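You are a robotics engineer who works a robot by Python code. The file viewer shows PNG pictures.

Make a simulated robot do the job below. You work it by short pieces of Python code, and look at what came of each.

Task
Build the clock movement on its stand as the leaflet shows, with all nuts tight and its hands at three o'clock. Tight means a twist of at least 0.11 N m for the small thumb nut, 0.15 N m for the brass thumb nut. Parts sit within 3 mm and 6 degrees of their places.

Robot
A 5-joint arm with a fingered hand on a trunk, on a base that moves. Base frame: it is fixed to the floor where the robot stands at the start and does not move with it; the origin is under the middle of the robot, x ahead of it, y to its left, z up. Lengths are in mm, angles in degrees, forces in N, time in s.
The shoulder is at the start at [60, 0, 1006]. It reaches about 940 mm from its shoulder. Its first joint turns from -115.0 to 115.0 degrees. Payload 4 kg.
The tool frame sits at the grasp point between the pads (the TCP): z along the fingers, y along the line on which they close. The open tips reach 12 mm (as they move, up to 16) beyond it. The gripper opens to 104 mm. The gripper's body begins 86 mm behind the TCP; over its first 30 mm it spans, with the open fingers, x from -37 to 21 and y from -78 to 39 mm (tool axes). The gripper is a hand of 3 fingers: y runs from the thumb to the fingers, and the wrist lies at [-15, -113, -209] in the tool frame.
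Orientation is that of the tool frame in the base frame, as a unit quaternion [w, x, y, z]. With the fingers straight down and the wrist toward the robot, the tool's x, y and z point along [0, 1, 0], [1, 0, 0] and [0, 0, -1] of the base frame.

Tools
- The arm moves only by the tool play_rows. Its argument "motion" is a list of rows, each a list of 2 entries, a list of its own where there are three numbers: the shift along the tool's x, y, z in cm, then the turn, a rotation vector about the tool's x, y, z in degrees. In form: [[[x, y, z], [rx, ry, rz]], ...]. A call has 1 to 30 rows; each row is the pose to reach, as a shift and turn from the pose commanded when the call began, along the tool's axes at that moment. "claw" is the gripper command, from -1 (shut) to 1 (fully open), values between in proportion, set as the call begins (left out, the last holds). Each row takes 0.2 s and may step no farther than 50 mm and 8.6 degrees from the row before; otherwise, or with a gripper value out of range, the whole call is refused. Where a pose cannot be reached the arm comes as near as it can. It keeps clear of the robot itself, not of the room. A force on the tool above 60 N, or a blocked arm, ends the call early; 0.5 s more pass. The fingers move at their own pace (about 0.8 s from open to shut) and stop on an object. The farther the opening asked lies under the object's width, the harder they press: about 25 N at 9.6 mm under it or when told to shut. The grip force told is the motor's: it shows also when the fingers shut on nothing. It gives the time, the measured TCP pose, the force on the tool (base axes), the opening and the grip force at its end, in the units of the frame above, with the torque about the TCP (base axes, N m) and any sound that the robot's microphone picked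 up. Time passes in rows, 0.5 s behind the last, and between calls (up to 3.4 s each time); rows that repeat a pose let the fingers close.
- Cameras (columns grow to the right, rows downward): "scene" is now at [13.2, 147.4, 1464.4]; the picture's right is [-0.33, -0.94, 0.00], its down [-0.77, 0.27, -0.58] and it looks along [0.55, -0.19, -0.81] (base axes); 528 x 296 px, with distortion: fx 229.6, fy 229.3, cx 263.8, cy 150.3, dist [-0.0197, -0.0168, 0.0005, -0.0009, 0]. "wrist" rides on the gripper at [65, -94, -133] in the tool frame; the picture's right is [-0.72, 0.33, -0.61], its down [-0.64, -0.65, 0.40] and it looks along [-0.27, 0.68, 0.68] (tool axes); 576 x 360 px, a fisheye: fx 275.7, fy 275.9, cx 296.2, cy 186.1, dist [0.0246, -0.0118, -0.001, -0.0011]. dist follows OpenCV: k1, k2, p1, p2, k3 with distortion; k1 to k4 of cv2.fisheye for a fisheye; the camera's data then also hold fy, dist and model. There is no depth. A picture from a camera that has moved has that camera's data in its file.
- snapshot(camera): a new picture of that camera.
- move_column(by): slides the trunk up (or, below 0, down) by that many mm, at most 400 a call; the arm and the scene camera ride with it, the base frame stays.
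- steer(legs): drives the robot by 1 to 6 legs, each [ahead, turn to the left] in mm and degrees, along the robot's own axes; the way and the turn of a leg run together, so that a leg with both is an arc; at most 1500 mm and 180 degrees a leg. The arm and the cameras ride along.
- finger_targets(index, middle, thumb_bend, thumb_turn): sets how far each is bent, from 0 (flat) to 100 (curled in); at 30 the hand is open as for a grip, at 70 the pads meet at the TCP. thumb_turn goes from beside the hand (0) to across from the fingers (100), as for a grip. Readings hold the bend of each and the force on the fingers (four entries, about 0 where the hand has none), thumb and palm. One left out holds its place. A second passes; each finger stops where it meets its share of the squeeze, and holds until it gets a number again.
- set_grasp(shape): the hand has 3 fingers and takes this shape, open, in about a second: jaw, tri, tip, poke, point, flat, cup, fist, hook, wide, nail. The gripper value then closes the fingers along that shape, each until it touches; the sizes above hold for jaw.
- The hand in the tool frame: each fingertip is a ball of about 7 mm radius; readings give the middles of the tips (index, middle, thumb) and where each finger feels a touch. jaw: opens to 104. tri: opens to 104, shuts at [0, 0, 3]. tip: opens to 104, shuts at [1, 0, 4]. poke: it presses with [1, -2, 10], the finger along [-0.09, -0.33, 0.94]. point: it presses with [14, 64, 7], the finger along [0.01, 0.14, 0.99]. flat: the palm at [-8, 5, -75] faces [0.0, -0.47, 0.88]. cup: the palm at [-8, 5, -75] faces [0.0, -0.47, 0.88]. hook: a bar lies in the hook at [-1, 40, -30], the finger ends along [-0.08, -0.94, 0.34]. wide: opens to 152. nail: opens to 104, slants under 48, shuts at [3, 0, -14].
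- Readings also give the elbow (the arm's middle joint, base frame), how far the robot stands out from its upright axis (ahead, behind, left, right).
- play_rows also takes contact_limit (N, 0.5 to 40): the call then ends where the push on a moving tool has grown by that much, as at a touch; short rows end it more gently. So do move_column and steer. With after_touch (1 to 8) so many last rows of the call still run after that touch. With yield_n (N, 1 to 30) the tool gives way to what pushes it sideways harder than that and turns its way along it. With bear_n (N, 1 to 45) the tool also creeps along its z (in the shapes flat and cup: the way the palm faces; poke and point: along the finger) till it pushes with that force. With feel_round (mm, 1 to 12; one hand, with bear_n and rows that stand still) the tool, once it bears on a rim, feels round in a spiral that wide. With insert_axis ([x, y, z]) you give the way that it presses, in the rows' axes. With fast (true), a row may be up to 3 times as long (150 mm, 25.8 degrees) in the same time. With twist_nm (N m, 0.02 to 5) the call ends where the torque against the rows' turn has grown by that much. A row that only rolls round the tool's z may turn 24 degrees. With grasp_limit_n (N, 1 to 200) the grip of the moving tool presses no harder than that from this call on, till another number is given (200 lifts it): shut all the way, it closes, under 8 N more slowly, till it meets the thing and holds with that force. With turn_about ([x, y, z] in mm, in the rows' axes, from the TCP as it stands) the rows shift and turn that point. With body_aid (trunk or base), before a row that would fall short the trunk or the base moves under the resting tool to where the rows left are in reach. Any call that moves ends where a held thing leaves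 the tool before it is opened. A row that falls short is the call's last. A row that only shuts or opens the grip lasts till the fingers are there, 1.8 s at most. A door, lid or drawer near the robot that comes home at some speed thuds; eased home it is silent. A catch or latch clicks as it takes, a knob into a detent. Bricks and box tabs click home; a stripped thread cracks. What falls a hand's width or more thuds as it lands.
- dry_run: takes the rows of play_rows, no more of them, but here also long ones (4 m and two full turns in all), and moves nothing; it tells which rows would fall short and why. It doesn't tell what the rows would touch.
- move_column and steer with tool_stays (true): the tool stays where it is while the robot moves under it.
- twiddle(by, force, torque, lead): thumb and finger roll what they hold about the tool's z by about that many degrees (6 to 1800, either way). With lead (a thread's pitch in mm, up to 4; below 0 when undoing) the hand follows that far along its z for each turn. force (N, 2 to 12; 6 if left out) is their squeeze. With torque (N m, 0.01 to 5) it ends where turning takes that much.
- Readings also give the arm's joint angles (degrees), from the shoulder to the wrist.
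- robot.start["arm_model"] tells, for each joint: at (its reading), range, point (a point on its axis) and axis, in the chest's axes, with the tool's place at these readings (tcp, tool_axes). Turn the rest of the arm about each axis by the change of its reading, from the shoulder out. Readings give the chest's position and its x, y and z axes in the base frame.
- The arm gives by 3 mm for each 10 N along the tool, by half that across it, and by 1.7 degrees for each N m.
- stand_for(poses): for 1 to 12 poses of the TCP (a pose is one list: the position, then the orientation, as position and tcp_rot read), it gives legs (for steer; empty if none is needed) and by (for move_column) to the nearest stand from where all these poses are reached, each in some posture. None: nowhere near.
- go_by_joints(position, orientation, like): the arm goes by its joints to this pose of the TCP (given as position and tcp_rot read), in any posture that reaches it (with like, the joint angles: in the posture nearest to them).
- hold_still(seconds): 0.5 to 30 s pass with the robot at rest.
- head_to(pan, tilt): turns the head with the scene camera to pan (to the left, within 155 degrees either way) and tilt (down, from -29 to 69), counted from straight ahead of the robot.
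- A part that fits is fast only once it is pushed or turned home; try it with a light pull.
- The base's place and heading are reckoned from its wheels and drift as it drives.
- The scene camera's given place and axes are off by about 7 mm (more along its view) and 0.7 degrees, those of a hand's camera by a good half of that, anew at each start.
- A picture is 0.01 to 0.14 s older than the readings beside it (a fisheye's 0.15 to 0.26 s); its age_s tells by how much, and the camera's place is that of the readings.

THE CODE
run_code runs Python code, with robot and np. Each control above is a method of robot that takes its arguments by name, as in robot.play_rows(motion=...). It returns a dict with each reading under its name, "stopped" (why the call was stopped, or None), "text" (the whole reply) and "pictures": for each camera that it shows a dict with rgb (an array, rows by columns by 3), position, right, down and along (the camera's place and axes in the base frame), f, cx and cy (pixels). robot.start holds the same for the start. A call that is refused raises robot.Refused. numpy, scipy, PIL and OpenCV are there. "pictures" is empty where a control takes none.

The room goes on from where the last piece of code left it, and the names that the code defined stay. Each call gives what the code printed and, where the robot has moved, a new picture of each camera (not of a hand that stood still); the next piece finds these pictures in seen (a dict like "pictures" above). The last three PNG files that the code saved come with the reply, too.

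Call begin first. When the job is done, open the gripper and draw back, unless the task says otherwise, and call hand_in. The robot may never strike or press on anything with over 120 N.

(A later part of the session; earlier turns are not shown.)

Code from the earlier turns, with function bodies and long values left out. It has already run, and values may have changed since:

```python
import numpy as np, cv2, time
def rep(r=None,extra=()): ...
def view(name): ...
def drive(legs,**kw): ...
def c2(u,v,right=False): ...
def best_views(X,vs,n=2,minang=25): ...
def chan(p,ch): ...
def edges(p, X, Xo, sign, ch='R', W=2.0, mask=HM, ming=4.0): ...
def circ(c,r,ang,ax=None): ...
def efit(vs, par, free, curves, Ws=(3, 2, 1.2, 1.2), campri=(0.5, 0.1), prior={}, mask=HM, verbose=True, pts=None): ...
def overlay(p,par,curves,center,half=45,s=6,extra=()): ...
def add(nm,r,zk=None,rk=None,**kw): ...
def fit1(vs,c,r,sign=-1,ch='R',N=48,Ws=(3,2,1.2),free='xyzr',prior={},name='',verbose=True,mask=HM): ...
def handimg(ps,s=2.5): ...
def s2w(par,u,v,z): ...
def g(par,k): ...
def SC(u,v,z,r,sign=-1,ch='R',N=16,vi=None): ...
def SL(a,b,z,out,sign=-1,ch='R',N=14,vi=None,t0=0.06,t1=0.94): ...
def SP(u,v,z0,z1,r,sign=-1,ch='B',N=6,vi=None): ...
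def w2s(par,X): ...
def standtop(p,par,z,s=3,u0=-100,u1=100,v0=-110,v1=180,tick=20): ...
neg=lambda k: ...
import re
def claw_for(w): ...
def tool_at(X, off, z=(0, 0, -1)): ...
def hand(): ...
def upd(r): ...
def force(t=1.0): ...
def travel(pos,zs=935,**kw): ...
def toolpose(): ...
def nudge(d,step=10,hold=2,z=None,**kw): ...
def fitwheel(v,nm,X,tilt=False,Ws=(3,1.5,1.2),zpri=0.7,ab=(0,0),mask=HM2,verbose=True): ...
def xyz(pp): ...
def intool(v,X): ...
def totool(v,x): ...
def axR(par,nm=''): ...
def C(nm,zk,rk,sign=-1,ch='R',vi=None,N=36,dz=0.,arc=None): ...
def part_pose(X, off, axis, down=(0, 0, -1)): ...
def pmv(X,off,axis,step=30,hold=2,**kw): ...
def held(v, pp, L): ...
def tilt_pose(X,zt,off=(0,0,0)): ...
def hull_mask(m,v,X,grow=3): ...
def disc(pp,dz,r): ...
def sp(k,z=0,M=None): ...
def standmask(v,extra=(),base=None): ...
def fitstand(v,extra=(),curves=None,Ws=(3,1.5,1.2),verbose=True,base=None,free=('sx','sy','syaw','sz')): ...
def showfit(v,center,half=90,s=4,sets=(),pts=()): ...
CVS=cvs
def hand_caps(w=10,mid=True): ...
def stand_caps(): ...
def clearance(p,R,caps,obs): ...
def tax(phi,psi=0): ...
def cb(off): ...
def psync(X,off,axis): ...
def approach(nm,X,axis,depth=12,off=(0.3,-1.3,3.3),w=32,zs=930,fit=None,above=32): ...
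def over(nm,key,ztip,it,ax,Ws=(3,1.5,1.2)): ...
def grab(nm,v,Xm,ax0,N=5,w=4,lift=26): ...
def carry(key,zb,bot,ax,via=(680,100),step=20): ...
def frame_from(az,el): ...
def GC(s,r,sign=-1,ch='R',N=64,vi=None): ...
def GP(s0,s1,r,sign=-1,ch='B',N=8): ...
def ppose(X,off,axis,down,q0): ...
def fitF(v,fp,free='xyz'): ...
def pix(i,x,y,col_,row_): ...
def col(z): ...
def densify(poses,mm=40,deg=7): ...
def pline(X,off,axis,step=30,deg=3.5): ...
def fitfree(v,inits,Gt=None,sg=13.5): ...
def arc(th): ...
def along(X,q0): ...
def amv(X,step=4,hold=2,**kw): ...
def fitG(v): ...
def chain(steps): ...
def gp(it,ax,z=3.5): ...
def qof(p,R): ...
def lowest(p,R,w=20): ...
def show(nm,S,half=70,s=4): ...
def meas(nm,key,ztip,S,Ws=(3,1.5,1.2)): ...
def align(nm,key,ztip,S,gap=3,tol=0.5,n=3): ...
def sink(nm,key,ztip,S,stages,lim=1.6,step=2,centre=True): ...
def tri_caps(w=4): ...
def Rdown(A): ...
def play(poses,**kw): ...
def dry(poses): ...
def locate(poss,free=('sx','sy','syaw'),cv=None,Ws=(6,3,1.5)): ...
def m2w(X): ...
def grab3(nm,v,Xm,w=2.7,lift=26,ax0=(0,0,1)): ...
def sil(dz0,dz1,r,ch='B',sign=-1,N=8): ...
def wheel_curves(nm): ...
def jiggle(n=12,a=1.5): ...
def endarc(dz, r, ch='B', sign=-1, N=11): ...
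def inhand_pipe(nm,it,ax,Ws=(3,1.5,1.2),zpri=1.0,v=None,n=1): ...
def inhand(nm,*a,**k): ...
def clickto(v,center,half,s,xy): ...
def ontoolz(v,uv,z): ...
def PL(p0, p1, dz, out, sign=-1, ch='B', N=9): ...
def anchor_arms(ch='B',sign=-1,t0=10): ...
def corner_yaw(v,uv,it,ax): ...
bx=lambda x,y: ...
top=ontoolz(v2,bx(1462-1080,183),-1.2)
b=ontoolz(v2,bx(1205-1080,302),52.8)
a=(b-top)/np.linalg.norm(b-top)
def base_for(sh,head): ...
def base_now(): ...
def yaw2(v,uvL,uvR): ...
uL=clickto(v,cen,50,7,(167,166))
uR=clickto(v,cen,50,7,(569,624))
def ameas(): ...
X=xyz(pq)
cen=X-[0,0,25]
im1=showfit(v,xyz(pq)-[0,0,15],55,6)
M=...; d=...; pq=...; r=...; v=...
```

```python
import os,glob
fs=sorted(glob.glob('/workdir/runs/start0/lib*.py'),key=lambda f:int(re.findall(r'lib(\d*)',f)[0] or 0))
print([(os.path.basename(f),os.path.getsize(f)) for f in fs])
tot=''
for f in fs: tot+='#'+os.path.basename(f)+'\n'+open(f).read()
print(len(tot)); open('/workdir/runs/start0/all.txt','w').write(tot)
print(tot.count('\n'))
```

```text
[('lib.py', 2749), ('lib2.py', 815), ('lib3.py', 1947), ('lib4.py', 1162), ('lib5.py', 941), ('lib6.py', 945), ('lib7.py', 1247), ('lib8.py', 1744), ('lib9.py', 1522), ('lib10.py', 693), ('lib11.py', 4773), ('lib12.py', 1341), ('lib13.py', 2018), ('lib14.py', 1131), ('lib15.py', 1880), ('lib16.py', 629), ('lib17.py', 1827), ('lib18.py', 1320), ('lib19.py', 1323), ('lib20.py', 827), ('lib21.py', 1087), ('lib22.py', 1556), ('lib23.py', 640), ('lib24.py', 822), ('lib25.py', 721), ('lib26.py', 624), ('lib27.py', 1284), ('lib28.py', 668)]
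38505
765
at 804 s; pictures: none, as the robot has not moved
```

View /workdir/runs/start0/all.txt

```text
     1	#lib.py
     2	
     3	import numpy as np, cv2, time
     4	from PIL import Image, ImageDraw
     5	from scipy.spatial.transform import Rotation as Rot
     6	from scipy.optimize import least_squares
     7	np.set_printoptions(precision=2, suppress=True, linewidth=160)
     8	def q2R(q): return Rot.from_quat([q[1],q[2],q[3],q[0]]).as_matrix()
     9	def R2q(R):
    10	    q=Rot.from_matrix(R).as_quat(); return [float(q[3]),float(q[0]),float(q[1]),float(q[2])]
    11	def camR(p):
    12	    M=np.array([p['right'],p['down'],p['along']],float).T
    13	    U,S,Vt=np.linalg.svd(M); return U@Vt
    14	def camK(p): return np.array([[p['f'],0,p['cx']],[0,p['fy'],p['cy']],[0,0,1.]])
    15	def proj_c(p,Xc):
    16	    Xc=np.atleast_2d(Xc); d=p['dist']
    17	    if p['model']=='fisheye':
    18	        r=np.hypot(Xc[:,0],Xc[:,1])+1e-12; th=np.arctan2(r,Xc[:,2])
    19	        td=th*(1+d[0]*th**2+d[1]*th**4+d[2]*th**6+d[3]*th**8)
    20	        x=td*Xc[:,0]/r; y=td*Xc[:,1]/r
    21	    else:
    22	        a=Xc[:,0]/Xc[:,2]; b=Xc[:,1]/Xc[:,2]; r2=a*a+b*b
    23	        k=1+d[0]*r2+d[1]*r2**2+d[4]*r2**3
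    24	        x=a*k+2*d[2]*a*b+d[3]*(r2+2*a*a); y=b*k+d[2]*(r2+2*b*b)+2*d[3]*a*b
    25	    return np.stack([p['f']*x+p['cx'],p['fy']*y+p['cy']],1)
    26	def proj(p,X):
    27	    X=np.atleast_2d(np.array(X,float)); return proj_c(p,(X-p['position'])@camR(p))
    28	def ray_c(p,uv):
    29	    uv=np.atleast_2d(np.array(uv,float)); d=p['dist']
    30	    if p['model']=='fisheye':
    31	        x=(uv[:,0]-p['cx'])/p['f']; y=(uv[:,1]-p['cy'])/p['fy']; td=np.hypot(x,y)+1e-12; th=td.copy()
    32	        for i in range(12):
    33	            f=th*(1+d[0]*th**2+d[1]*th**4+d[2]*th**6+d[3]*th**8)-td
    34	            g=1+3*d[0]*th**2+5*d[1]*th**4+7*d[2]*th**6+9*d[3]*th**8
    35	            th-=f/g
    36	        return np.stack([np.sin(th)*x/td,np.sin(th)*y/td,np.cos(th)],1)
    37	    n=cv2.undistortPoints(uv.reshape(-1,1,2),camK(p),np.array(d)).reshape(-1,2)
    38	    v=np.c_[n,np.ones(len(n))]; return v/np.linalg.norm(v,axis=1)[:,None]
    39	def ray(p,uv): return ray_c(p,uv)@camR(p).T
    40	def onz(p,uv,z):
    41	    r=ray(p,uv); t=(z-p['position'][2])/r[:,2]; return p['position']+r*t[:,None]
    42	def tri(obs):
    43	    A=np.zeros((3,3)); b=np.zeros(3)
    44	    for p,uv in obs:
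    45	        r=ray(p,uv)[0]; M=np.eye(3)-np.outer(r,r); A+=M; b+=M@p['position']
    46	    X=np.linalg.solve(A,b)
    47	    return X,[np.round(proj(p,X)[0]-np.array(uv),1) for p,uv in obs]
    48	def up(p,name,s=3,box=None):
    49	    a=p['rgb'] if isinstance(p,dict) else p
    50	    if box is not None: a=a[box[1]:box[3],box[0]:box[2]]
    51	    im=cv2.resize(a,None,fx=s,fy=s,interpolation=cv2.INTER_CUBIC)
    52	    if name: Image.fromarray(im).save(name)
    53	    return im
    54	def plane_img(p,O,U,V,nu,nv,interp=cv2.INTER_CUBIC):
    55	    j,i=np.meshgrid(np.arange(nu),np.arange(nv))
    56	    X=np.array(O,float)+j.reshape(-1,1)*np.array(U,float)+i.reshape(-1,1)*np.array(V,float)
    57	    uv=proj(p,X).astype(np.float32)
    58	    return cv2.remap(p['rgb'],uv[:,0].reshape(nv,nu),uv[:,1].reshape(nv,nu),interp)
    59	#lib2.py
    60	
    61	def topview(p,z,x0,x1,y0,y1,s=1.0,grid=100,name=None):
    62	    # picture: up = +x, left = +y
    63	    nu=int((y1-y0)*s); nv=int((x1-x0)*s)
    64	    im=plane_img(p,[x1,y1,z],[0,-1/s,0],[-1/s,0,0],nu,nv).copy()
    65	    if grid:
    66	        for x in np.arange(np.ceil(x0/grid)*grid,x1,grid):
    67	            v=int(round((x1-x)*s)); cv2.line(im,(0,v),(12,v),(255,255,0),1); cv2.putText(im,str(int(x)),(14,v+4),0,0.4,(255,255,0),1)
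    68	            for y in np.arange(np.ceil(y0/grid)*grid,y1,grid):
    69	                u=int(round((y1-y)*s)); cv2.drawMarker(im,(u,v),(255,0,255),cv2.MARKER_CROSS,5,1)
    70	        for y in np.arange(np.ceil(y0/grid)*grid,y1,grid):
    71	            u=int(round((y1-y)*s)); cv2.line(im,(u,0),(u,12),(255,255,0),1); cv2.putText(im,str(int(y)),(u-12,24),0,0.4,(255,255,0),1)
    72	    if name: Image.fromarray(im).save(name)
    73	    return im
    74	#lib3.py
    75	
    76	AM=robot.start['arm_model']
    77	JI=[0,1,3,5,6]
    78	J_AT=np.array(AM['at'])[JI]; J_P=np.array(AM['point'])[JI]; J_A=np.array(AM['axis'])[JI]; J_A=J_A/np.linalg.norm(J_A,axis=1)[:,None]
    79	J_RG=np.array(AM['range'])[JI]
    80	_T=np.array(AM['tool_axes']).T; _U,_S,_V=np.linalg.svd(_T); T_R0=_U@_V; T_P0=np.array(AM['tcp'])
    81	ST={}
    82	def upd(r):
    83	    if 'position' in r and 'tcp_rot' in r:
    84	        ST.update({k:v for k,v in r.items() if k not in('pictures',)})
    85	    return r
    86	def P(): return np.array(ST['position'],float)
    87	def RR(): return q2R(ST['tcp_rot'])
    88	def Q(): return np.array(ST['joint angles'],float)[JI]
    89	def chest():
    90	    M=np.array(ST['chest axes'],float).T; U,S,V=np.linalg.svd(M); return np.array(ST['chest position'],float),U@V
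    91	def fk_c(q,pts=False):
    92	    R=np.eye(3); t=np.zeros(3); out=[]
    93	    for i in range(5):
    94	        out.append(R@J_P[i]+t)
    95	        Ri=Rot.from_rotvec(J_A[i]*np.radians(q[i]-J_AT[i])).as_matrix()
    96	        t=t+R@(J_P[i]-Ri@J_P[i]); R=R@Ri
    97	    if pts: return out
    98	    return R@T_P0+t,R@T_R0
    99	def fk(q):
   100	    c,C=chest(); p,R=fk_c(q); return c+C@p,C@R
   101	def fkpts(q):
   102	    c,C=chest(); return np.array([c+C@p for p in fk_c(q,True)])
   103	def shoulder():
   104	    c,C=chest(); return c+C@J_P[1]
   105	def ik(fun,q0=None):
   106	    # fun(p,R,q)->residuals
   107	    q0=Q() if q0 is None else np.array(q0,float)
   108	    q0=np.clip(q0,J_RG[:,0]+.01,J_RG[:,1]-.01)
   109	    s=least_squares(lambda q: fun(*fk(q),q),q0,bounds=(J_RG[:,0],J_RG[:,1]))
   110	    return s.x,np.linalg.norm(s.fun)
   111	def ik_z(pos,z=(0,0,-1),q0=None):
   112	    z=np.array(z,float); z/=np.linalg.norm(z)
   113	    return ik(lambda p,R,q: np.r_[p-pos,300*(R[:,2]-z)],q0)
   114	CAM_P=np.array([65.,-94,-133]); CAM_R=None
   115	def rep(r=None,extra=()):
   116	    r=ST if r is None else r
   117	    R=q2R(r['tcp_rot'])
   118	    print('pos',np.array(r['position']),'z',np.round(R[:,2],3),'yawY %.1f'%np.degrees(np.arctan2(R[1,1],R[0,1])),'F',r['ft_force'],'M',r['moment'],'w',r['grip_width'],'gf',r['grip_force'],'stop:',r.get('stopped'),*[(k,r.get(k)) for k in extra])
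   119	#lib4.py
   120	
   121	CAM_R=np.array([[-0.72,0.33,-0.61],[-0.64,-0.65,0.40],[-0.27,0.68,0.68]]).T
   122	_p0=robot.start['pictures']['wrist']; CAM_R=q2R(robot.start['tcp_rot']).T@camR(_p0)
   123	WP={k:_p0[k] for k in('f','fy','cx','cy','dist','model')}
   124	def hand_pts(shut=False):
   125	    y0,y1=(-55,45) if shut else (-68,74)
   126	    pts=[[x,y,z] for x in(-28,24) for y in(y0,y1) for z in(-129,-40)]
   127	    pts+=[[x,y,11] for x in (-20,14) for y in ((-16,16) if shut else (-68,68))]
   128	    pts+=[[65+a,-94+b,-133+c] for a in(-25,25) for b in (-25,25) for c in(-25,15)]
   129	    pts+=[[-15+a,-113+b,-209+c] for a in(-50,50) for b in (-50,50) for c in(-50,50)]
   130	    return np.array(pts,float)
   131	def ik_view(campos,target,pix,q0=None,roll=None,w=0.3):
   132	    d=np.array(target,float)-campos; d/=np.linalg.norm(d); v=CAM_R@ray_c(WP,pix)[0]
   133	    def f(p,R,q):
   134	        e=np.r_[p+R@CAM_P-campos,300*(R@v-d)]
   135	        return e
   136	    return ik(f,q0)
   137	def gj(q):
   138	    p,R=fk(q); like=[float(q[0]),float(q[1]),0,float(q[2]),0,float(q[3]),float(q[4])]
   139	    r=upd(robot.go_by_joints(position=[float(x) for x in p],orientation=R2q(R),like=like))
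   140	    ST['cmd']=(p,R); return r
   141	def snap(c='wrist'): return robot.snapshot(camera=c)['pictures'][c]
   142	#lib5.py
   143	
   144	def rows_from(poses,base):
   145	    p0,R0=base; rows=[]
   146	    for p,R in poses:
   147	        rows.append([[float(x) for x in R0.T@(p-p0)/10],[float(x) for x in np.degrees(Rot.from_matrix(R0.T@R).as_rotvec())]])
   148	    return rows
   149	def play(poses,**kw):
   150	    r=None
   151	    for i in range(0,len(poses),30):
   152	        ch=poses[i:i+30]
   153	        r=upd(robot.play_rows(motion=rows_from(ch,ST['cmd']),**kw))
   154	        if r['stopped']:
   155	            ST['cmd']=(P(),RR()); ST['cmd_lost']=True; return r
   156	        ST['cmd']=ch[-1]
   157	    return r
   158	def jpath(qa,qb,mm=35,deg=6):
   159	    n=1
   160	    while True:
   161	        ps=[fk(qa+(qb-qa)*k/n) for k in range(n+1)]
   162	        if all(np.linalg.norm(a[0]-b[0])<mm and np.degrees(Rot.from_matrix(a[1].T@b[1]).magnitude())<deg for a,b in zip(ps,ps[1:])): return ps[1:]
   163	        n+=1
   164	def qcmd():
   165	    pc,Rc=ST['cmd']
   166	    return ik(lambda p,R,q: np.r_[p-pc,300*Rot.from_matrix(Rc.T@R).as_rotvec()])[0]
   167	def still(n=2,**kw): return play([ST['cmd']]*n,**kw)
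   168	#lib6.py
   169	
   170	def pd(pos,z=(0,0,-1),q0=None):
   171	    pos=np.array(pos,float); c,C=chest(); d=C.T@(pos-c)-[60,0,0]
   172	    q,e=ik_z(pos,z,[-np.degrees(np.arctan2(d[1],d[0])),30,90,20,0] if q0 is None else q0)
   173	    if e>1.5: print('IK error',pos,round(e,1))
   174	    return pos,fk(q)[1]
   175	def qd(pos,z=(0,0,-1)):
   176	    pos=np.array(pos,float); c,C=chest(); d=C.T@(pos-c)-[60,0,0]
   177	    return ik_z(pos,z,[-np.degrees(np.arctan2(d[1],d[0])),30,90,20,0])
   178	def line(pos,step=30,z=(0,0,-1)):
   179	    a=ST['cmd'][0]; pos=np.array(pos,float); n=max(1,int(np.ceil(np.linalg.norm(pos-a)/step)))
   180	    return [pd(a+(pos-a)*k/n,z) for k in range(1,n+1)]
   181	def mv(pos,step=30,hold=1,z=(0,0,-1),**kw):
   182	    ps=line(pos,step,z); return play(ps+[ps[-1]]*hold,**kw)
   183	def mj(q,hold=2,**kw): return play(jpath(qcmd(),np.array(q,float))+[fk(q)]*hold,**kw)
   184	VIEWS={}
   185	def view(name):
   186	    p=snap(); p=dict(p); p['cmd']=ST['cmd']; p['tcp']=(P(),RR()); p['base']=ST['robot x, y, heading']; VIEWS[name]=p; return p
   187	#lib7.py
   188	
   189	class IKErr(Exception): pass
   190	def pd(pos,z=(0,0,-1),q0=None):
   191	    pos=np.array(pos,float); c,C=chest(); d=C.T@(pos-c)-[60,0,0]
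   192	    q,e=ik_z(pos,z,[np.clip(-np.degrees(np.arctan2(d[1],d[0])),-110,110),30,90,20,0] if q0 is None else q0)
   193	    if e>1.0 or q[2]>145.5 or q[2]<6 or q[1]<-17: raise IKErr(f'{pos} {e:.1f} {q}')
   194	    return pos,fk(q)[1]
   195	def play(poses,**kw):
   196	    r=None
   197	    for i in range(0,len(poses),30):
   198	        ch=poses[i:i+30]
   199	        r=upd(robot.play_rows(motion=rows_from(ch,ST['cmd']),**kw))
   200	        extra=[k for k in r if k not in BASEKEYS]
   201	        if extra: print('  extra:',{k:r[k] for k in extra})
   202	        if r['stopped']:
   203	            ST['cmd']=(P(),RR()); ST['cmd_lost']=True; return r
   204	        ST['cmd']=ch[-1]
   205	        if np.linalg.norm(P()-ch[-1][0])>5: print('  OFF from cmd',P()-ch[-1][0])
   206	    return r
   207	BASEKEYS=['stopped', 'text', 'clock', 'position', 'tcp_rot', 'ft_force', 'moment', 'grip_width', 'grip_force', 'shape', 'bend', 'finger forces', 'fingertips', 'joint angles', 'elbow', 'trunk travel left (down, up)', 'robot x, y, heading', 'stands out', 'chest position', 'chest axes', 'head pan, tilt', 'pictures','mean force']
   208	def gd(pos,z=(0,0,-1)):
   209	    q,e=qd(pos,z); pd(pos,z); r=gj(q); ST['cmd_lost']=False; return r
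   210	#lib8.py
   211	
   212	BASEKEYS.append("joints allow a turn about the tool's z of")
   213	from scipy.sparse import lil_matrix
   214	def handmask():
   215	    m=np.full((360,576),255,np.uint8)
   216	    cv2.fillPoly(m,[np.array([(295,165),(380,110),(576,110),(576,360),(225,360),(230,315),(295,250)])],0)
   217	    j,i=np.meshgrid(np.arange(576),np.arange(360)); m[np.hypot(j-296,i-186)>290]=0
   218	    return m
   219	def feats(p,s=2):
   220	    g=cv2.cvtColor(p['rgb'],cv2.COLOR_RGB2GRAY); g=cv2.resize(g,None,fx=s,fy=s,interpolation=cv2.INTER_CUBIC)
   221	    g=cv2.createCLAHE(2.0,(6,6)).apply(g)
   222	    kp,d=cv2.SIFT_create(contrastThreshold=0.025,enable_precise_upscale=True).detectAndCompute(g,cv2.resize(handmask(),None,fx=s,fy=s))
   223	    return (np.array([k.pt for k in kp])+0.5)/s-0.5,d
   224	def tracks_of(vs,thr=0.012):
   225	    F=[feats(p) for p in vs]; Rs=[ray(p,f[0]) for p,f in zip(vs,F)]
   226	    par={}
   227	    def find(a):
   228	        while par.setdefault(a,a)!=a: a=par[a]
   229	        return a
   230	    bf=cv2.BFMatcher()
   231	    for i in range(len(vs)):
   232	        for j in range(i+1,len(vs)):
   233	            b=vs[j]['position']-vs[i]['position']; b=b/np.linalg.norm(b)
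   234	            for m,n in bf.knnMatch(F[i][1],F[j][1],k=2):
   235	                if m.distance<0.7*n.distance:
   236	                    r1=Rs[i][m.queryIdx]; r2=Rs[j][m.trainIdx]; nn=np.cross(b,r1); nn/=np.linalg.norm(nn)
   237	                    if abs(nn@r2)<thr*2: par[find((i,m.queryIdx))]=find((j,m.trainIdx))
   238	    G={}
   239	    for a in list(par): G.setdefault(find(a),[]).append(a)
   240	    T=[]
   241	    for g in G.values():
   242	        if len(g)>=3 and len({a[0] for a in g})==len(g):
   243	            o=[(i,F[i][0][k]) for i,k in g]
   244	            X,e=tri([(vs[i],uv) for i,uv in o])
   245	            if np.abs(e).max()<5 and 700<X[2]<1100 and np.linalg.norm(X-vs[o[0][0]]['position'])<750: T.append((X,o))
   246	    return T
   247	#lib9.py
   248	
   249	HE=np.array([-0.077, 3.331, 3.342, 0.549, 0.031, 0.244])
   250	CP=CAM_P+HE[:3]; CR=Rot.from_rotvec(np.radians(HE[3:])).as_matrix()@CAM_R
   251	def setcam(p,c,R):
   252	    p['position']=np.array(c); p['right'],p['down'],p['along']=R[:,0].copy(),R[:,1].copy(),R[:,2].copy(); return p
   253	def toolpose():
   254	    p,R=P(),RR()
   255	    if not ST.get('cmd_lost') and np.linalg.norm(p-ST['cmd'][0])<3:
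   256	        pc,Rc=ST['cmd']; return (p+pc)/2, Rot.from_rotvec(0.35*Rot.from_matrix(Rc@R.T).as_rotvec()).as_matrix()@R
   257	    return p,R
   258	def view(name=None,n=1):
   259	    p=dict(snap())
   260	    if n>1: p['rgb']=np.mean([p['rgb']]+[snap()['rgb'] for i in range(n-1)],0).round().astype(np.uint8)
   261	    p['cmd']=ST['cmd']; p['tcp']=(P(),RR()); p['tool']=toolpose(); p['base']=ST['robot x, y, heading']
   262	    setcam(p,p['tool'][0]+p['tool'][1]@CP,p['tool'][1]@CR)
   263	    if name: VIEWS[name]=p
   264	    return p
   265	def sideimg(p,X,w,z0,z1,s=8,ticks=True):
   266	    d=np.array(X[:2])-p['position'][:2]; d/=np.linalg.norm(d); U=np.array([d[1],-d[0],0])
   267	    im=plane_img(p,np.array([X[0],X[1],z1])-U*w,U/s,[0,0,-1/s],int(2*w*s)+1,int((z1-z0)*s)+1).copy()
   268	    if ticks:
   269	        for z in range(int(np.ceil(z0/5)*5),int(z1),5):
   270	            v=int(round((z1-z)*s)); cv2.line(im,(0,v),(6 if z%10 else 12,v),(255,255,0),1)
   271	            if z%10==0: cv2.putText(im,str(z),(0,v-2),0,0.35,(255,255,0),1)
   272	            cv2.circle(im,(int(w*s),v),1,(255,0,0),-1)
   273	    return im
   274	def gain(im,g=1.4): return np.clip(255*(im/255.)**(1/g),0,255).astype(np.uint8)
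   275	def save(im,name='a.png'): Image.fromarray(im).save(name)
   276	#lib10.py
   277	
   278	def wrap(a): return (a+180)%360-180
   279	def resync():
   280	    # set the commanded pose anew, tool down, where the tool stands
   281	    return gd(P())
   282	def drive(legs,**kw):
   283	    r=upd(robot.steer(legs=[[float(a),float(b)] for a,b in legs],**kw)); ST['cmd']=(P(),RR()); ST['cmd_lost']=True
   284	    if r['stopped']: print('STEER stopped',r['stopped'])
   285	    upd(robot.hold_still(seconds=0.6)); ST['cmd']=(P(),RR())
   286	    print('base',ST['robot x, y, heading'],'shoulder',shoulder()); return r
   287	def col(z,**kw):
   288	    by=z-shoulder()[2]
   289	    if abs(by)<3: return
   290	    r=upd(robot.move_column(by=float(by),**kw)); ST['cmd']=(P(),RR()); ST['cmd_lost']=True
[766 lines total]
```

View /workdir/runs/start0/all.txt

```text
   440	    for w in way:
   441	        n=int(np.ceil(np.linalg.norm(w-a)/30)); ps+=[pd(a+(w-a)*k/n) for k in range(1,n+1)]; ps+=ps[-1:]; a=w
   442	    return play(ps+ps[-1:]*2,**kw)
   443	#lib14.py
   444	
   445	def toolpose():
   446	    p,R=P(),RR(); pc,Rc=ST['cmd']
   447	    if np.linalg.norm(p-pc)<4.5 and np.degrees(Rot.from_matrix(Rc@R.T).magnitude())<1.5:
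   448	        return (p+pc)/2, Rot.from_rotvec(0.35*Rot.from_matrix(Rc@R.T).as_rotvec()).as_matrix()@R
   449	    return p,R
   450	def nudge(d,step=10,hold=2,z=None,**kw):
   451	    z=ST['cmd'][1][:,2] if z is None else z
   452	    return mv(ST['cmd'][0]+np.array(d,float),step=step,hold=hold,z=z,**kw)
   453	def wheel_curves(nm):
   454	    W=WHEEL[nm]; cv=[C('','z',W['top'],-1,W.get('ch','B'),None,20)]
   455	    for dz,r,sg in W['rings']: cv.append(C('','z',r,sg,'R',None,48,dz=dz))
   456	    return cv
   457	HM2=np.full((360,576),255,np.uint8)
   458	def fitwheel(v,nm,X,tilt=False,Ws=(3,1.5,1.2),zpri=0.7,ab=(0,0),mask=HM2,verbose=True):
   459	    pp=dict(x=X[0],y=X[1],z=X[2]); fr=['x','y','z']
   460	    if tilt: pp.update(a=ab[0],b=ab[1]); fr+=['a','b']
   461	    pp,_,_,O=efit([v],pp,fr,wheel_curves(nm),Ws=Ws,campri=None,prior={'z':zpri},mask=mask,verbose=verbose)
   462	    return pp
   463	def xyz(pp): return np.array([pp['x'],pp['y'],pp['z']])
   464	def intool(v,X): return (np.array(X)-v['tool'][0])@v['tool'][1]
   465	def totool(v,x): return v['tool'][0]+v['tool'][1]@np.array(x,float)
   466	#lib15.py
   467	
   468	def axR(par,nm=''):
   469	    if nm+'a' not in par: return np.eye(3)
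   470	    a,b=np.radians([par[nm+'a'],par[nm+'b']]); return Rot.from_rotvec([-b,a,0]).as_matrix()
   471	def C(nm,zk,rk,sign=-1,ch='R',vi=None,N=36,dz=0.,arc=None):
   472	    ang=np.linspace(0,2*np.pi,N,endpoint=False) if arc is None else np.radians(np.linspace(arc[0],arc[1],N))
   473	    u=np.stack([np.cos(ang),np.sin(ang),0*ang],1)
   474	    def fn(par,p):
   475	        M=axR(par,nm); c=np.array([par[nm+'x'],par[nm+'y'],par[nm+'z']])+M[:,2]*(par[zk]-par[nm+'z']+(par[dz] if isinstance(dz,str) else dz))
   476	        r=par[rk] if isinstance(rk,str) else rk; uu=u@M.T
   477	        return c+r*uu,c+(r+.5)*uu
   478	    return (fn,sign,ch,vi)
   479	def part_pose(X,off,axis,down=(0,0,-1)):
   480	    # tool pose that puts the tool-frame point off at X, with the tool-frame direction axis pointing down
   481	    X=np.array(X,float); off=np.array(off,float); axis=np.array(axis,float)/np.linalg.norm(axis); c,Cc=chest(); d=Cc.T@(X-c)-[60,0,0]
   482	    q,e=ik(lambda p,R,q: np.r_[p+R@off-X,300*(R@axis-np.array(down,float))],[np.clip(-np.degrees(np.arctan2(d[1],d[0])),-110,110),30,90,20,0])
   483	    if e>1.0 or q[2]>145.5 or q[2]<6 or q[1]<-17: raise IKErr(f'{X} {e:.1f} {q}')
   484	    return fk(q)
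   485	def pline(X,off,axis,step=30,deg=5):
   486	    p,R=ST['cmd']; off=np.array(off,float); axis=np.array(axis,float)/np.linalg.norm(axis); a=p+R@off; X=np.array(X,float); d0=R@axis
   487	    n=max(1,int(np.ceil(max(np.linalg.norm(X-a)/step,np.degrees(np.arccos(np.clip(-d0[2],-1,1)))/deg))))
   488	    out=[]
   489	    for k in range(1,n+1):
   490	        d=d0*(1-k/n)+np.array([0,0,-1.])*k/n; out.append(part_pose(a+(X-a)*k/n,off,axis,d/np.linalg.norm(d)))
   491	    return out
   492	def pmv(X,off,axis,step=30,hold=2,**kw):
   493	    ps=pline(X,off,axis,step); return play(ps+ps[-1:]*hold,**kw)
   494	def held(v,pp,L):
   495	    # bottom point and downward axis of the held part, in tool axes
   496	    up_=axR(pp)[:,2]; return intool(v,xyz(pp)-up_*L),-up_@v['tool'][1]
   497	#lib16.py
   498	
   499	def wheel_curves(nm):
   500	    W=WHEEL[nm]; cv=[C('','z',W['top'],-1,W.get('ch','B'),None,20)]
   501	    if W.get('hole',3.0): cv.append(C('','z',W.get('hole',3.0),1,'L',None,20))
   502	    for dz,r,sg in W['rings']: cv.append(C('','z',r,sg,'R',None,64,dz=dz))
   503	    return cv
   504	def inhand(nm,it,ax=(0,0,1),Ws=(5,3,1.5,1.2),zpri=1.0,v=None,n=1):
   505	    v=view(n=n) if v is None else v; u=-v['tool'][1]@np.array(ax,float)
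   506	    pq=fitwheel(v,nm,totool(v,it),tilt=True,ab=np.degrees(u[:2]),zpri=zpri,Ws=Ws,verbose=False)
   507	    it=intool(v,xyz(pq)); b,a=held(v,pq,WHEEL[nm]['L']); print('  top',it,'bottom',b,'axis deg',np.degrees(a[:2])); return v,pq,it,b,a
   508	#lib17.py
   509	
   510	def hull_mask(m,v,X,grow=3):
   511	    h=cv2.convexHull(np.clip(proj(v,X),-500,1200).astype(np.int32)); cv2.fillConvexPoly(m,h,0); cv2.polylines(m,[h],True,0,2*grow); return m
   512	HMC=np.full((360,576),255,np.uint8)
   513	cv2.fillPoly(HMC,[np.array([(272,205),(320,155),(380,112),(576,112),(576,360),(420,300),(330,300),(262,275),(262,250)])],0)
   514	_j,_i=np.meshgrid(np.arange(576),np.arange(360)); HMC[np.hypot(_j-296,_i-186)>292]=0
   515	ANG=np.linspace(0,2*np.pi,24,endpoint=False)
   516	def disc(pp,dz,r): return C('','z',r,dz=dz,N=24)[0](pp,None)[0]
   517	def sp(k,z=0,M=None):
   518	    M=SM if M is None else M
   519	    if k in PIL: return s2w(M,g(M,PIL[k][0]),g(M,PIL[k][1]),z)
   520	    if k=='centre': return s2w(M,0,0,z)
   521	    return s2w(M,M[k+'u'],M[k+'v'],z)
   522	PLACED=[]   # discs (key, z, r) that hide parts of the stand
   523	def standmask(v,extra=(),base=None):
   524	    m=(HMC if base is None else base).copy()
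   525	    for X in extra: hull_mask(m,v,X)
   526	    for k,z,r in PLACED: hull_mask(m,v,circ(sp(k,z),r,ANG),2)
   527	    return m
   528	def fitstand(v,extra=(),curves=None,Ws=(3,1.5,1.2),verbose=True,base=None,free=('sx','sy','syaw','sz')):
   529	    m=standmask(v,extra,base)
   530	    M,_,_,O=efit([v],SM,list(free),CVS if curves is None else curves,Ws=Ws,campri=None,prior={'sz':0.6,'syaw':0.15},mask=m,verbose=verbose)
   531	    v['O']=O; return M
   532	def showfit(v,center,half=90,s=4,sets=(),pts=()):
   533	    u,w=proj(v,center)[0]; u0=int(np.clip(u-half,0,576-2*half)); v0=int(np.clip(w-half,0,360-2*half))
   534	    im=gain(up(v,None,s,(u0,v0,u0+2*half,v0+2*half)),1.3).copy()
   535	    def dot(a,c,r=18):
   536	        a=(a-[u0,v0]+0.5)*s-0.5; cv2.circle(im,(int(a[0]*16),int(a[1]*16)),r,c,-1,cv2.LINE_AA,4)
   537	    for par,cvl,c in sets:
   538	        for cc in cvl:
   539	            for a in proj(v,cc[0](par,v)[0]):
   540	                if np.abs(a).max()<1500: dot(a,c)
   541	    for X,c in pts:
   542	        for a in proj(v,X): dot(a,c,30)
   543	    return im
   544	#lib18.py
   545	
   546	def hand_caps(w=10,mid=True):
   547	    h=(w-10)/2
   548	    th=[(0,-12-h,3),(2,-19-h*.9,-15),(5,-29-h*.5,-46),(8,-27,-90)]
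   549	    ix=[(1,12+h,4),(2,21+h*.9,-8),(5,28+h*.65,-32),(12,29,-76)]
   550	    md=[(-9,-6,-50),(-9,0,-26),(-9,31,-26),(-9,29,-76)]
   551	    c=[(th[0],th[1],7),(th[1],th[2],8.5),(th[2],th[3],14),(ix[0],ix[1],7),(ix[1],ix[2],7.5),(ix[2],ix[3],8.5)]
   552	    if mid: c+=[(md[0],md[1],7),(md[1],md[2],7.5),(md[2],md[3],8.5)]
   553	    c+=[((x,27,-80),(x,-55,-125),13) for x in(-15,-2,11)]+[((65,-94,-133),(65,-110,-150),25),((-15,-60,-135),(-15,-113,-209),40)]
   554	    return c
   555	def stand_caps():
   556	    c={k:(sp(k,790),sp(k,842),3) for k in('anchor','escape','third','barrel')}
   557	    c['centre']=(sp('centre',790),sp('centre',896),3.5); c['bell']=(sp('bell',790),sp('bell',853),5)
   558	    for k in PIL: c[k]=(sp(k,790),sp(k,858),5)
   559	    return c
   560	def clearance(p,R,caps,obs):
   561	    t=np.linspace(0,1,14)[:,None]; out={}
   562	    for k,(a,b,r) in obs.items():
   563	        a=np.array(a,float); d=np.array(b)-a; m=1e9
   564	        for u,w,rr in caps:
   565	            X=p+(np.array(u)*(1-t)+np.array(w)*t)@R.T; s=np.clip((X-a)@d/(d@d),0,1)
   566	            m=min(m,np.linalg.norm(X-a-s[:,None]*d,axis=1).min()-r-rr)
   567	        out[k]=round(float(m),1)
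   568	    return out
   569	def tax(phi,psi=0): 
   570	    a=np.array([np.tan(np.radians(phi)),np.tan(np.radians(psi)),1.]); return a/np.linalg.norm(a)
   571	#lib19.py
   572	
   573	def cb(off): return ST['cmd'][0]+ST['cmd'][1]@np.array(off,float)
   574	def psync(X,off,axis):
   575	    p,R=part_pose(X,off,axis); q=ik(lambda a,b,q: np.r_[a-p,300*Rot.from_matrix(R.T@b).as_rotvec()])[0]; gj(q); ST['cmd_lost']=False
   576	def approach(nm,X,axis,depth=12,off=(0.3,-1.3,3.3),w=32,zs=930,fit=None,above=32):
   577	    off=np.array(off,float); X=np.array(X,float); fit=fit or (lambda v,X: xyz(fitwheel(v,nm,X,verbose=False)))
   578	    still(2,claw=claw_for(w))
   579	    c=cb(off)
   580	    if c[2]<zs-5: nudge([0,0,zs-c[2]],step=25,hold=0)
   581	    pmv(np.r_[X[:2],zs],off,axis,hold=0); psync(np.r_[X[:2],zs],off,axis)
   582	    pmv(X+[0,0,above-depth],off,axis,hold=3)
   583	    for k in range(3):
   584	        v=view(); Xm=fit(v,X); d=Xm-[0,0,depth]-totool(v,off); print('  part',Xm,'d',d)
   585	        if k==0:
   586	            pmv(cb(off)+np.r_[d[:2],0],off,axis,hold=0); r=pmv(cb(off)+[0,0,d[2]],off,axis,step=5,contact_limit=2.5)
   587	            if r['stopped']: rep(); return v,Xm
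   588	        elif np.linalg.norm(d)>0.6 and k==1: pmv(cb(off)+d,off,axis)
   589	        else: break
   590	    return v,Xm
   591	def over(nm,key,ztip,it,ax,Ws=(3,1.5,1.2)):
   592	    v,pq,it,bot,ax=inhand(nm,it,ax,Ws=Ws)
   593	    M=fitstand(v,[disc(pq,dz,r) for dz,r in WHEEL[nm]['R']])
   594	    b=totool(v,bot); tgt=sp(key,ztip,M); d=tgt-b; print('  target-bottom',d,'tilt',np.round([pq['a'],pq['b']],2))
   595	    return v,pq,M,it,bot,ax,d
   596	#lib20.py
   597	
   598	def frame_from(az,el):
	< truncated lines 599-609 >
   610	            return c+n*r,c+n*(r+.5)
   611	        out.append((fn,sign,ch,None))
   612	    return out
   613	#lib21.py
   614	
   615	def col(z):
   616	    by=z-shoulder()[2]
   617	    if abs(by)<3: return
   618	    low=P()[2]+min(by,0)
   619	    kw={'tool_stays':True} if low<940 else {}
   620	    r=upd(robot.move_column(by=float(by),**kw)); ST['cmd']=(P(),RR()); ST['cmd_lost']=True
   621	    if r['stopped']: print('COL stopped',r['stopped'])
   622	    return r
   623	def densify(poses,mm=40,deg=7):
   624	    out=[]; a=ST['cmd']
   625	    for b in poses:
   626	        rv=Rot.from_matrix(a[1].T@b[1]).as_rotvec(); n=int(max(1,np.ceil(np.linalg.norm(b[0]-a[0])/mm),np.ceil(np.degrees(np.linalg.norm(rv))/deg)))
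   627	        out+=[(a[0]+(b[0]-a[0])*k/n,a[1]@Rot.from_rotvec(rv*k/n).as_matrix()) for k in range(1,n+1)]; a=b
   628	    return out
   629	def pline(X,off,axis,step=30,deg=3.5):
   630	    p,R=ST['cmd']; off=np.array(off,float); axis=np.array(axis,float)/np.linalg.norm(axis); a=p+R@off; X=np.array(X,float); d0=R@axis
   631	    n=max(1,int(np.ceil(max(np.linalg.norm(X-a)/step,np.degrees(np.arccos(np.clip(-d0[2],-1,1)))/deg))))
   632	    out=[]
   633	    for k in range(1,n+1):
   634	        d=d0*(1-k/n)+np.array([0,0,-1.])*k/n; out.append(part_pose(a+(X-a)*k/n,off,axis,d/np.linalg.norm(d)))
   635	    return densify(out)
   636	#lib22.py
   637	
   638	def chain(steps):
   639	    ps=[]; old=ST['cmd']
   640	    try:
   641	        for X,off,axis,st in steps:
   642	            q=pline(X,off,axis,st); ps+=q; ST['cmd']=q[-1]
   643	    finally: ST['cmd']=old
   644	    return ps
   645	def gp(it,ax,z=3.5): return it+ax*(z-it[2])/ax[2]
   646	def qof(p,R): return ik(lambda a,b,q: np.r_[a-p,300*Rot.from_matrix(R.T@b).as_rotvec()])[0]
   647	def lowest(p,R,w=20): return min(min((p+R@np.array(a))[2],(p+R@np.array(b))[2])-r for a,b,r in hand_caps(w))
   648	def show(nm,S,half=70,s=4): 
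   649	    return showfit(S['v'],xyz(S['pq'])-[0,0,30],half,s,[(S['M'],CVS,(0,255,0)),(S['pq'],wheel_curves(nm),(255,0,0))],[(totool(S['v'],S['bot']),(255,255,0))])
   650	def meas(nm,key,ztip,S,Ws=(3,1.5,1.2)):
   651	    S['v'],S['pq'],S['M'],S['it'],S['bot'],S['ax'],S['d']=over(nm,key,ztip,S['it'],S['ax'],Ws); S['zb']=ztip-S['d'][2]; return S
   652	def align(nm,key,ztip,S,gap=3,tol=0.5,n=3):
   653	    for k in range(n):
   654	        pmv(cb(S['bot'])+S['d']+[0,0,gap],S['bot'],S['ax'],step=5,hold=2); meas(nm,key,ztip,S)
   655	        if np.hypot(*S['d'][:2])<tol: break
   656	    return S
   657	def sink(nm,key,ztip,S,stages,lim=1.6,step=2,centre=True):
   658	    for zb in stages:
   659	        R=ST['cmd'][1]; vert=R.T@np.array([0,0,-1.]); gpt=gp(S['it'],S['ax'])
   660	        if centre and S['zb']<ztip-6:
   661	            dd=sp(key,0,S['M'])-totool(S['v'],gpt); dd=np.clip(dd[:2],-1.2,1.2)
   662	        else: dd=np.zeros(2)
   663	        r=pmv(cb(gpt)+np.r_[dd,zb-S['zb']],gpt,vert,step=step,hold=1,contact_limit=lim); rep(); hand()
   664	        meas(nm,key,ztip,S); print('  bottom z %.1f'%S['zb'])
   665	        if r['stopped'] or S['zb']>zb+4: return False
   666	    return True
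   667	#lib23.py
   668	
   669	def tri_caps(w=4):
   670	    h=(w-10)/2
   671	    th=[(0,-12-h,3),(2,-19-h*.9,-15),(5,-29-h*.5,-46),(8,-27,-90)]
   672	    c=[(th[0],th[1],7),(th[1],th[2],8.5),(th[2],th[3],14)]
   673	    for x0,x1,dy in ((9,12,0),(-9,-9,5)):
   674	        ix=[(x0,12+h,4),(x0,21+h*.9+dy,-8+dy*.6),((x0+x1)/2,28+h*.65+dy*2,-32+dy),(x1,29,-76)]
   675	        c+=[(ix[0],ix[1],7),(ix[1],ix[2],7.5),(ix[2],ix[3],8.5)]
   676	    c+=[((x,27,-80),(x,-55,-125),13) for x in(-15,-2,11)]+[((65,-94,-133),(65,-110,-150),25),((-15,-60,-135),(-15,-113,-209),40)]
   677	    return c
   678	def Rdown(A):
   679	    a=np.radians(A); y=np.array([np.cos(a),np.sin(a),0]); z=np.array([0,0,-1.]); return np.stack([np.cross(y,z),y,z],1)
   680	#lib24.py
   681	
   682	_play0=play
   683	def play(poses,**kw):
   684	    r=None
   685	    for i in range(0,len(poses),30):
   686	        r=_play0(poses[i:i+30],**kw)
   687	        if any('out of reach' in k for k in r):
   688	            ST['cmd']=(P(),RR()); ST['cmd_lost']=True; raise IKErr('fell short')
   689	        if r['stopped']: return r
   690	    return r
   691	def dry(poses):
   692	    r=robot.dry_run(motion=rows_from(poses,ST['cmd'])); t=r['text'].split('\n')[0]; print(t[:400]); return t.startswith('every row')
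   693	def locate(poss,free=('sx','sy','syaw'),cv=None,Ws=(6,3,1.5)):
   694	    vs=[]
   695	    for pos in poss: mv(pos,hold=3); vs.append(view())
   696	    Ms=[]
   697	    for v in vs:
   698	        M,_,_,O=efit([v],SM,list(free),CVS if cv is None else cv,Ws=Ws,campri=None,prior={'syaw':1.5},mask=standmask(v),verbose=True); Ms.append(M)
   699	    for k in free: SM[k]=float(np.mean([M[k] for M in Ms]))
   700	    return vs
   701	#lib25.py
   702	
   703	SREF=dict(sx=794.3,sy=268.3,syaw=189.08)
   704	def m2w(X):
   705	    a=np.radians(SM['syaw']-SREF['syaw']); Rz=np.array([[np.cos(a),-np.sin(a)],[np.sin(a),np.cos(a)]])
   706	    return np.r_[Rz@(np.array(X[:2],float)-[SREF['sx'],SREF['sy']])+[SM['sx'],SM['sy']],X[2]]
   707	offT=np.array([0,0.5,3.7])
   708	def grab3(nm,v,Xm,w=2.7,lift=26,ax0=(0,0,1)):
   709	    it=intool(v,Xm)
   710	    r=still(6,claw=claw_for(w),grasp_limit_n=12); hand()
   711	    v1,pq1,it,bot,ax=inhand(nm,it,ax0,Ws=(3,1.5,1.2))
   712	    r=nudge([0,0,lift],step=3,hold=1,contact_limit=4); rep(); hand()
   713	    v,pq,it,bot,ax=inhand(nm,it,ax)
   714	    save(np.hstack([overlay(v1,pq1,wheel_curves(nm),xyz(pq1),60,4),overlay(v,pq,wheel_curves(nm),xyz(pq),60,4)]))
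   715	    return dict(v=v,pq=pq,it=it,bot=bot,ax=ax)
   716	#lib26.py
   717	
   718	def sil(dz0,dz1,r,ch='B',sign=-1,N=8):
   719	    out=[]
   720	    for sd in (1,-1):
   721	        def fn(par,p,sd=sd):
   722	            a=axR(par)[:,2]; c=xyz(par)+np.linspace(dz0,dz1,N)[:,None]*a; n=np.cross(a,c[0]-p['position']); n=sd*n/np.linalg.norm(n)
   723	            return c+n*r,c+n*(r+.5)
   724	        out.append((fn,sign,ch,None))
   725	    return out
   726	SIL={}
   727	def wheel_curves(nm):
   728	    W=WHEEL[nm]; cv=[C('','z',W['top'],-1,W.get('ch','B'),None,20)] if W['top'] else []
   729	    if W.get('hole',3.1): cv.append(C('','z',W.get('hole',3.1),1,'L',None,20))
   730	    for dz,r,sg in W['rings']: cv.append(C('','z',r,sg,'R',None,64,dz=dz))
   731	    return cv+SIL.get(nm,[])
   732	#lib27.py
   733	
   734	def endarc(dz,r,ch='B',sign=-1,N=11):
   735	    # the half of the bottom rim that forms the outline
   736	    def fn(par,p):
   737	        a=axR(par)[:,2]; c=xyz(par)+a*dz; w=p['position']-c; w-=a*(w@a); w/=np.linalg.norm(w); n=np.cross(a,w)
   738	        t=np.radians(np.linspace(-65,65,N))[:,None]; u=np.cos(t)*w+np.sin(t)*n
   739	        return c+r*u,c+r*u-a*0.5
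   740	    return (fn,sign,ch,None)
   741	def inhand_pipe(nm,it,ax,Ws=(3,1.5,1.2),zpri=1.0,v=None,n=1):
   742	    v=view(n=n) if v is None else v; u=-v['tool'][1]@np.array(ax,float); X=totool(v,WHEEL[nm]['anchor'])
   743	    pp=dict(x=X[0],y=X[1],z=X[2],a=np.degrees(u[0]),b=np.degrees(u[1]))
   744	    pq,_,_,O=efit([v],pp,list(pp),wheel_curves(nm),Ws=Ws,campri=None,prior={'x':.5,'y':.5,'z':.3},mask=HM2,verbose=False)
   745	    it=intool(v,xyz(pq)); b,a=held(v,pq,WHEEL[nm]['L']); print('  top',it,'bottom',b,'axis deg',np.degrees(a[:2]),[len(o[2]) for o in O]); return v,pq,it,b,a
   746	_inhand0=inhand
   747	def inhand(nm,*a,**k): return (inhand_pipe if 'anchor' in WHEEL[nm] else _inhand0)(nm,*a,**k)
   748	def clickto(v,center,half,s,xy):
   749	    u,w=proj(v,center)[0]; u0=int(np.clip(u-half,0,576-2*half)); v0=int(np.clip(w-half,0,360-2*half)); return (u0+(xy[0]+.5)/s-.5,v0+(xy[1]+.5)/s-.5)
   750	def ontoolz(v,uv,z):
   751	    r=ray(v,uv)[0]@v['tool'][1]; c=intool(v,v['position']); return c+r*(z-c[2])/r[2]
   752	#lib28.py
   753	
   754	def PL(p0,p1,dz,out,sign=-1,ch='B',N=9):
   755	    # a straight edge in a part's own frame (x along the part's yaw)
   756	    t=np.linspace(0,1,N)[:,None]; L=np.c_[np.array(p0)*(1-t)+np.array(p1)*t,np.full(N,dz)]; o=np.r_[out,0]*0.5
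   757	    def fn(par,p):
   758	        M=axR(par)@Rot.from_rotvec([0,0,np.radians(par['yaw'])]).as_matrix(); X=xyz(par)+L@M.T; return X,X+M@o
   759	    return (fn,sign,ch,None)
   760	def anchor_arms(ch='B',sign=-1,t0=10):
   761	    out=[]; al=np.radians(56.4)
   762	    for s in (1,-1):
   763	        d=np.array([np.cos(al),s*np.sin(al)]); n=np.array([-np.sin(al),s*np.cos(al)])
   764	        out+=[PL(d*t0+n*5.5,d*28+n*5.5,-10,n,sign,ch),PL(d*t0+n*.3,d*24+n*.3,-10,-n,sign,ch)]
   765	    return out
[766 lines total]
```

View /workdir/runs/start0/all.txt

```text
   290	    r=upd(robot.move_column(by=float(by),**kw)); ST['cmd']=(P(),RR()); ST['cmd_lost']=True
   291	    if r['stopped']: print('COL stopped',r['stopped'])
   292	    return r
   293	#lib11.py
   294	
   295	CAM_P,CAM_R=CP,CR
   296	from scipy.ndimage import map_coordinates, gaussian_filter1d
   297	HM=handmask()
   298	def chan(p,ch):
   299	    k='_ch'+ch
   300	    if k not in p:
   301	        a=p['rgb'].astype(np.float32)
   302	        p[k]={'R':a[...,0],'L':a.mean(2),'Y':(a[...,0]+a[...,1])/2-a[...,2],'B':a[...,2]}[ch]
   303	    return p[k]
   304	def edges(p,X,Xo,sign,ch='R',W=2.0,mask=HM,ming=4.0):
   305	    # X: points on the model edge, Xo: points a little outward; returns found image points, ok flags, image normals
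   306	    a=proj(p,X); b=proj(p,Xo); t=np.gradient(a,axis=0); t/=np.linalg.norm(t,axis=1)[:,None]+1e-9
   307	    n=np.stack([t[:,1],-t[:,0]],1); n*=np.sign(((b-a)*n).sum(1))[:,None]
   308	    s=np.arange(-W-1,W+1.01,0.25); pts=a[:,None]+n[:,None]*s[None,:,None]
   309	    pr=map_coordinates(chan(p,ch),[pts[...,1],pts[...,0]],order=3,mode='nearest',prefilter=True)
   310	    g=gaussian_filter1d(pr,1.5,axis=1,order=1)*4; g=np.abs(g) if sign==0 else g*sign
   311	    k=np.argmax(g[:,4:-4],1)+4; i=np.arange(len(k)); g0,g1,g2=g[i,k-1],g[i,k],g[i,k+1]
   312	    ok=(g1>=g0)&(g1>=g2)&(g1>ming); off=s[k]+0.25*0.5*(g0-g2)/np.minimum(g0-2*g1+g2,-1e-6)
   313	    uv=a+n*off[:,None]
   314	    ok&=(a[:,0]>3)&(a[:,0]<572)&(a[:,1]>3)&(a[:,1]<356)
   315	    if mask is not None: ok&=mask[np.clip(a[:,1].astype(int),0,359),np.clip(a[:,0].astype(int),0,575)]>0
   316	    return uv,ok,n,g1
   317	def circ(c,r,ang,ax=None):
   318	    u=np.stack([np.cos(ang),np.sin(ang),0*ang],1)
   319	    if ax is not None: u=u@Rot.from_rotvec([-ax[1],ax[0],0]).as_matrix().T
   320	    return np.array(c,float)+r*u
   321	def efit(vs,par,free,curves,Ws=(3,2,1.2,1.2),campri=(0.5,0.1),prior={},mask=HM,verbose=True,pts=None):
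   322	    # curves: list of (fn(par,view)->(X,Xo), sign, ch, view indices or None)
   323	    par=dict(par); n=len(vs); d=np.zeros((n,6)); c0=[(p['position'].copy(),camR(p)) for p in vs]; par0=dict(par)
   324	    def cam(i,d):
   325	        dR=Rot.from_rotvec(np.radians(d[i,3:])).as_matrix(); t=vs[i]['tool'][0] if 'tool' in vs[i] else c0[i][0]
   326	        return t+dR@(c0[i][0]-t)+d[i,:3],dR@c0[i][1]
   327	    for W in Ws:
   328	        tv=[setcam(dict(p),*cam(i,d)) for i,p in enumerate(vs)]
   329	        O=[]
   330	        for ci,(fn,sign,ch,vi) in enumerate(curves):
   331	            for i in (range(n) if vi is None else vi):
   332	                X,Xo=fn(par,tv[i]); a=proj(tv[i],X)
   333	                if not((a[:,0]>3)&(a[:,0]<572)&(a[:,1]>3)&(a[:,1]<356)).any(): continue
   334	                chan(vs[i],ch); tv[i]['_ch'+ch]=vs[i]['_ch'+ch]
   335	                uv,ok,nn,g=edges(tv[i],X,Xo,sign,ch,W,mask)
   336	                if ok.sum()>=4:
   337	                    ok&=g>0.35*np.percentile(g[ok],70); O.append((ci,i,uv[ok],nn[ok],ok))
   338	        nf=len(free)
   339	        def res(x,split=False):
   340	            pp=dict(par); pp.update(zip(free,x[:nf])); dd=x[nf:].reshape(n,6) if campri else d
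   341	            cs=[cam(i,dd) for i in range(n)]; out=[]
   342	            for ci,i,uv,nn,ok in O:
   343	                X=curves[ci][0](pp,tv[i])[0][ok]; out.append(((proj_c(WP,(X-cs[i][0])@cs[i][1])-uv)*nn).sum(1))
   344	            if split: return out
   345	            e=np.concatenate(out)/0.3; e=np.sign(e)*np.sqrt(2*np.log1p(e*e/2))
   346	            ex=[(pp[k]-par0[k])/prior.get(k,30.) for k in free]
   347	            if pts:
   348	                for fn,i,uv in pts: ex+=list((proj_c(WP,(fn(pp)-cs[i][0])@cs[i][1])[0]-uv)/0.3)
   349	            return np.r_[0.6*e,ex,(dd/np.array([campri[0]]*3+[campri[1]]*3)).ravel() if campri else []]
   350	        x0=np.r_[[par[k] for k in free],d.ravel() if campri else []]
   351	        s=least_squares(res,x0,method='lm',max_nfev=12*(len(x0)+1),x_scale=1.0,diff_step=None)
   352	        par.update(zip(free,[float(v) for v in s.x[:nf]]))
   353	        if campri: d=s.x[nf:].reshape(n,6)
   354	    out=res(s.x,True); sd=np.sqrt(np.abs(np.diag(np.linalg.pinv(s.jac.T@s.jac))))
   355	    tv=[setcam(dict(p),*cam(i,d)) for i,p in enumerate(vs)]
   356	    if verbose: print(' '.join(f'{k}={par[k]:.2f}±{e:.2f}' for k,e in zip(free,sd)),'| n',sum(len(o) for o in out),'med %.2f'%np.median(np.abs(np.concatenate(out))))
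   357	    return par,tv,d,O
   358	def C(nm,zk,rk,sign=-1,ch='R',vi=None,N=36,dz=0.,arc=None):
   359	    ang=np.linspace(0,2*np.pi,N,endpoint=False) if arc is None else np.radians(np.linspace(arc[0],arc[1],N))
   360	    def fn(par,p):
   361	        z=par[zk]+dz; ax=None; c=np.array([par[nm+'x'],par[nm+'y'],z])
   362	        if nm+'a' in par:
   363	            ax=np.radians([par[nm+'a'],par[nm+'b']]); c[:2]+=ax*(z-par[nm+'z'])
   364	        r=par[rk] if isinstance(rk,str) else rk
   365	        return circ(c,r,ang,ax),circ(c,r+0.5,ang,ax)
   366	    return (fn,sign,ch,vi)
   367	def overlay(p,par,curves,center,half=45,s=6,extra=()):
   368	    u,v=proj(p,center)[0]; u0=int(np.clip(u-half,0,576-2*half)); v0=int(np.clip(v-half,0,360-2*half))
   369	    im=gain(up(p,None,s,(u0,v0,u0+2*half,v0+2*half)),1.3).copy()
   370	    for X in [c[0](par,p)[0] for c in curves]+list(extra):
   371	        for a in (proj(p,X)-[u0,v0]+0.5)*s-0.5: cv2.circle(im,(int(a[0]*16),int(a[1]*16)),18,(255,0,0),-1,cv2.LINE_AA,4)
   372	    return im
   373	#lib12.py
   374	
   375	def s2w(par,u,v,z):
   376	    a=np.radians(par['syaw']); V=np.array([np.cos(a),np.sin(a)]); U=np.array([V[1],-V[0]])
   377	    u,v,z=np.broadcast_arrays(np.asarray(u,float),np.asarray(v,float),np.asarray(z,float))
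   378	    return np.stack([par['sx']+u*U[0]+v*V[0],par['sy']+u*U[1]+v*V[1],z+par.get('sz',0.)],-1)
   379	def g(par,k): return k(par) if callable(k) else (par[k] if isinstance(k,str) else k)
   380	def SC(u,v,z,r,sign=-1,ch='R',N=16,vi=None):
[766 lines total]
```

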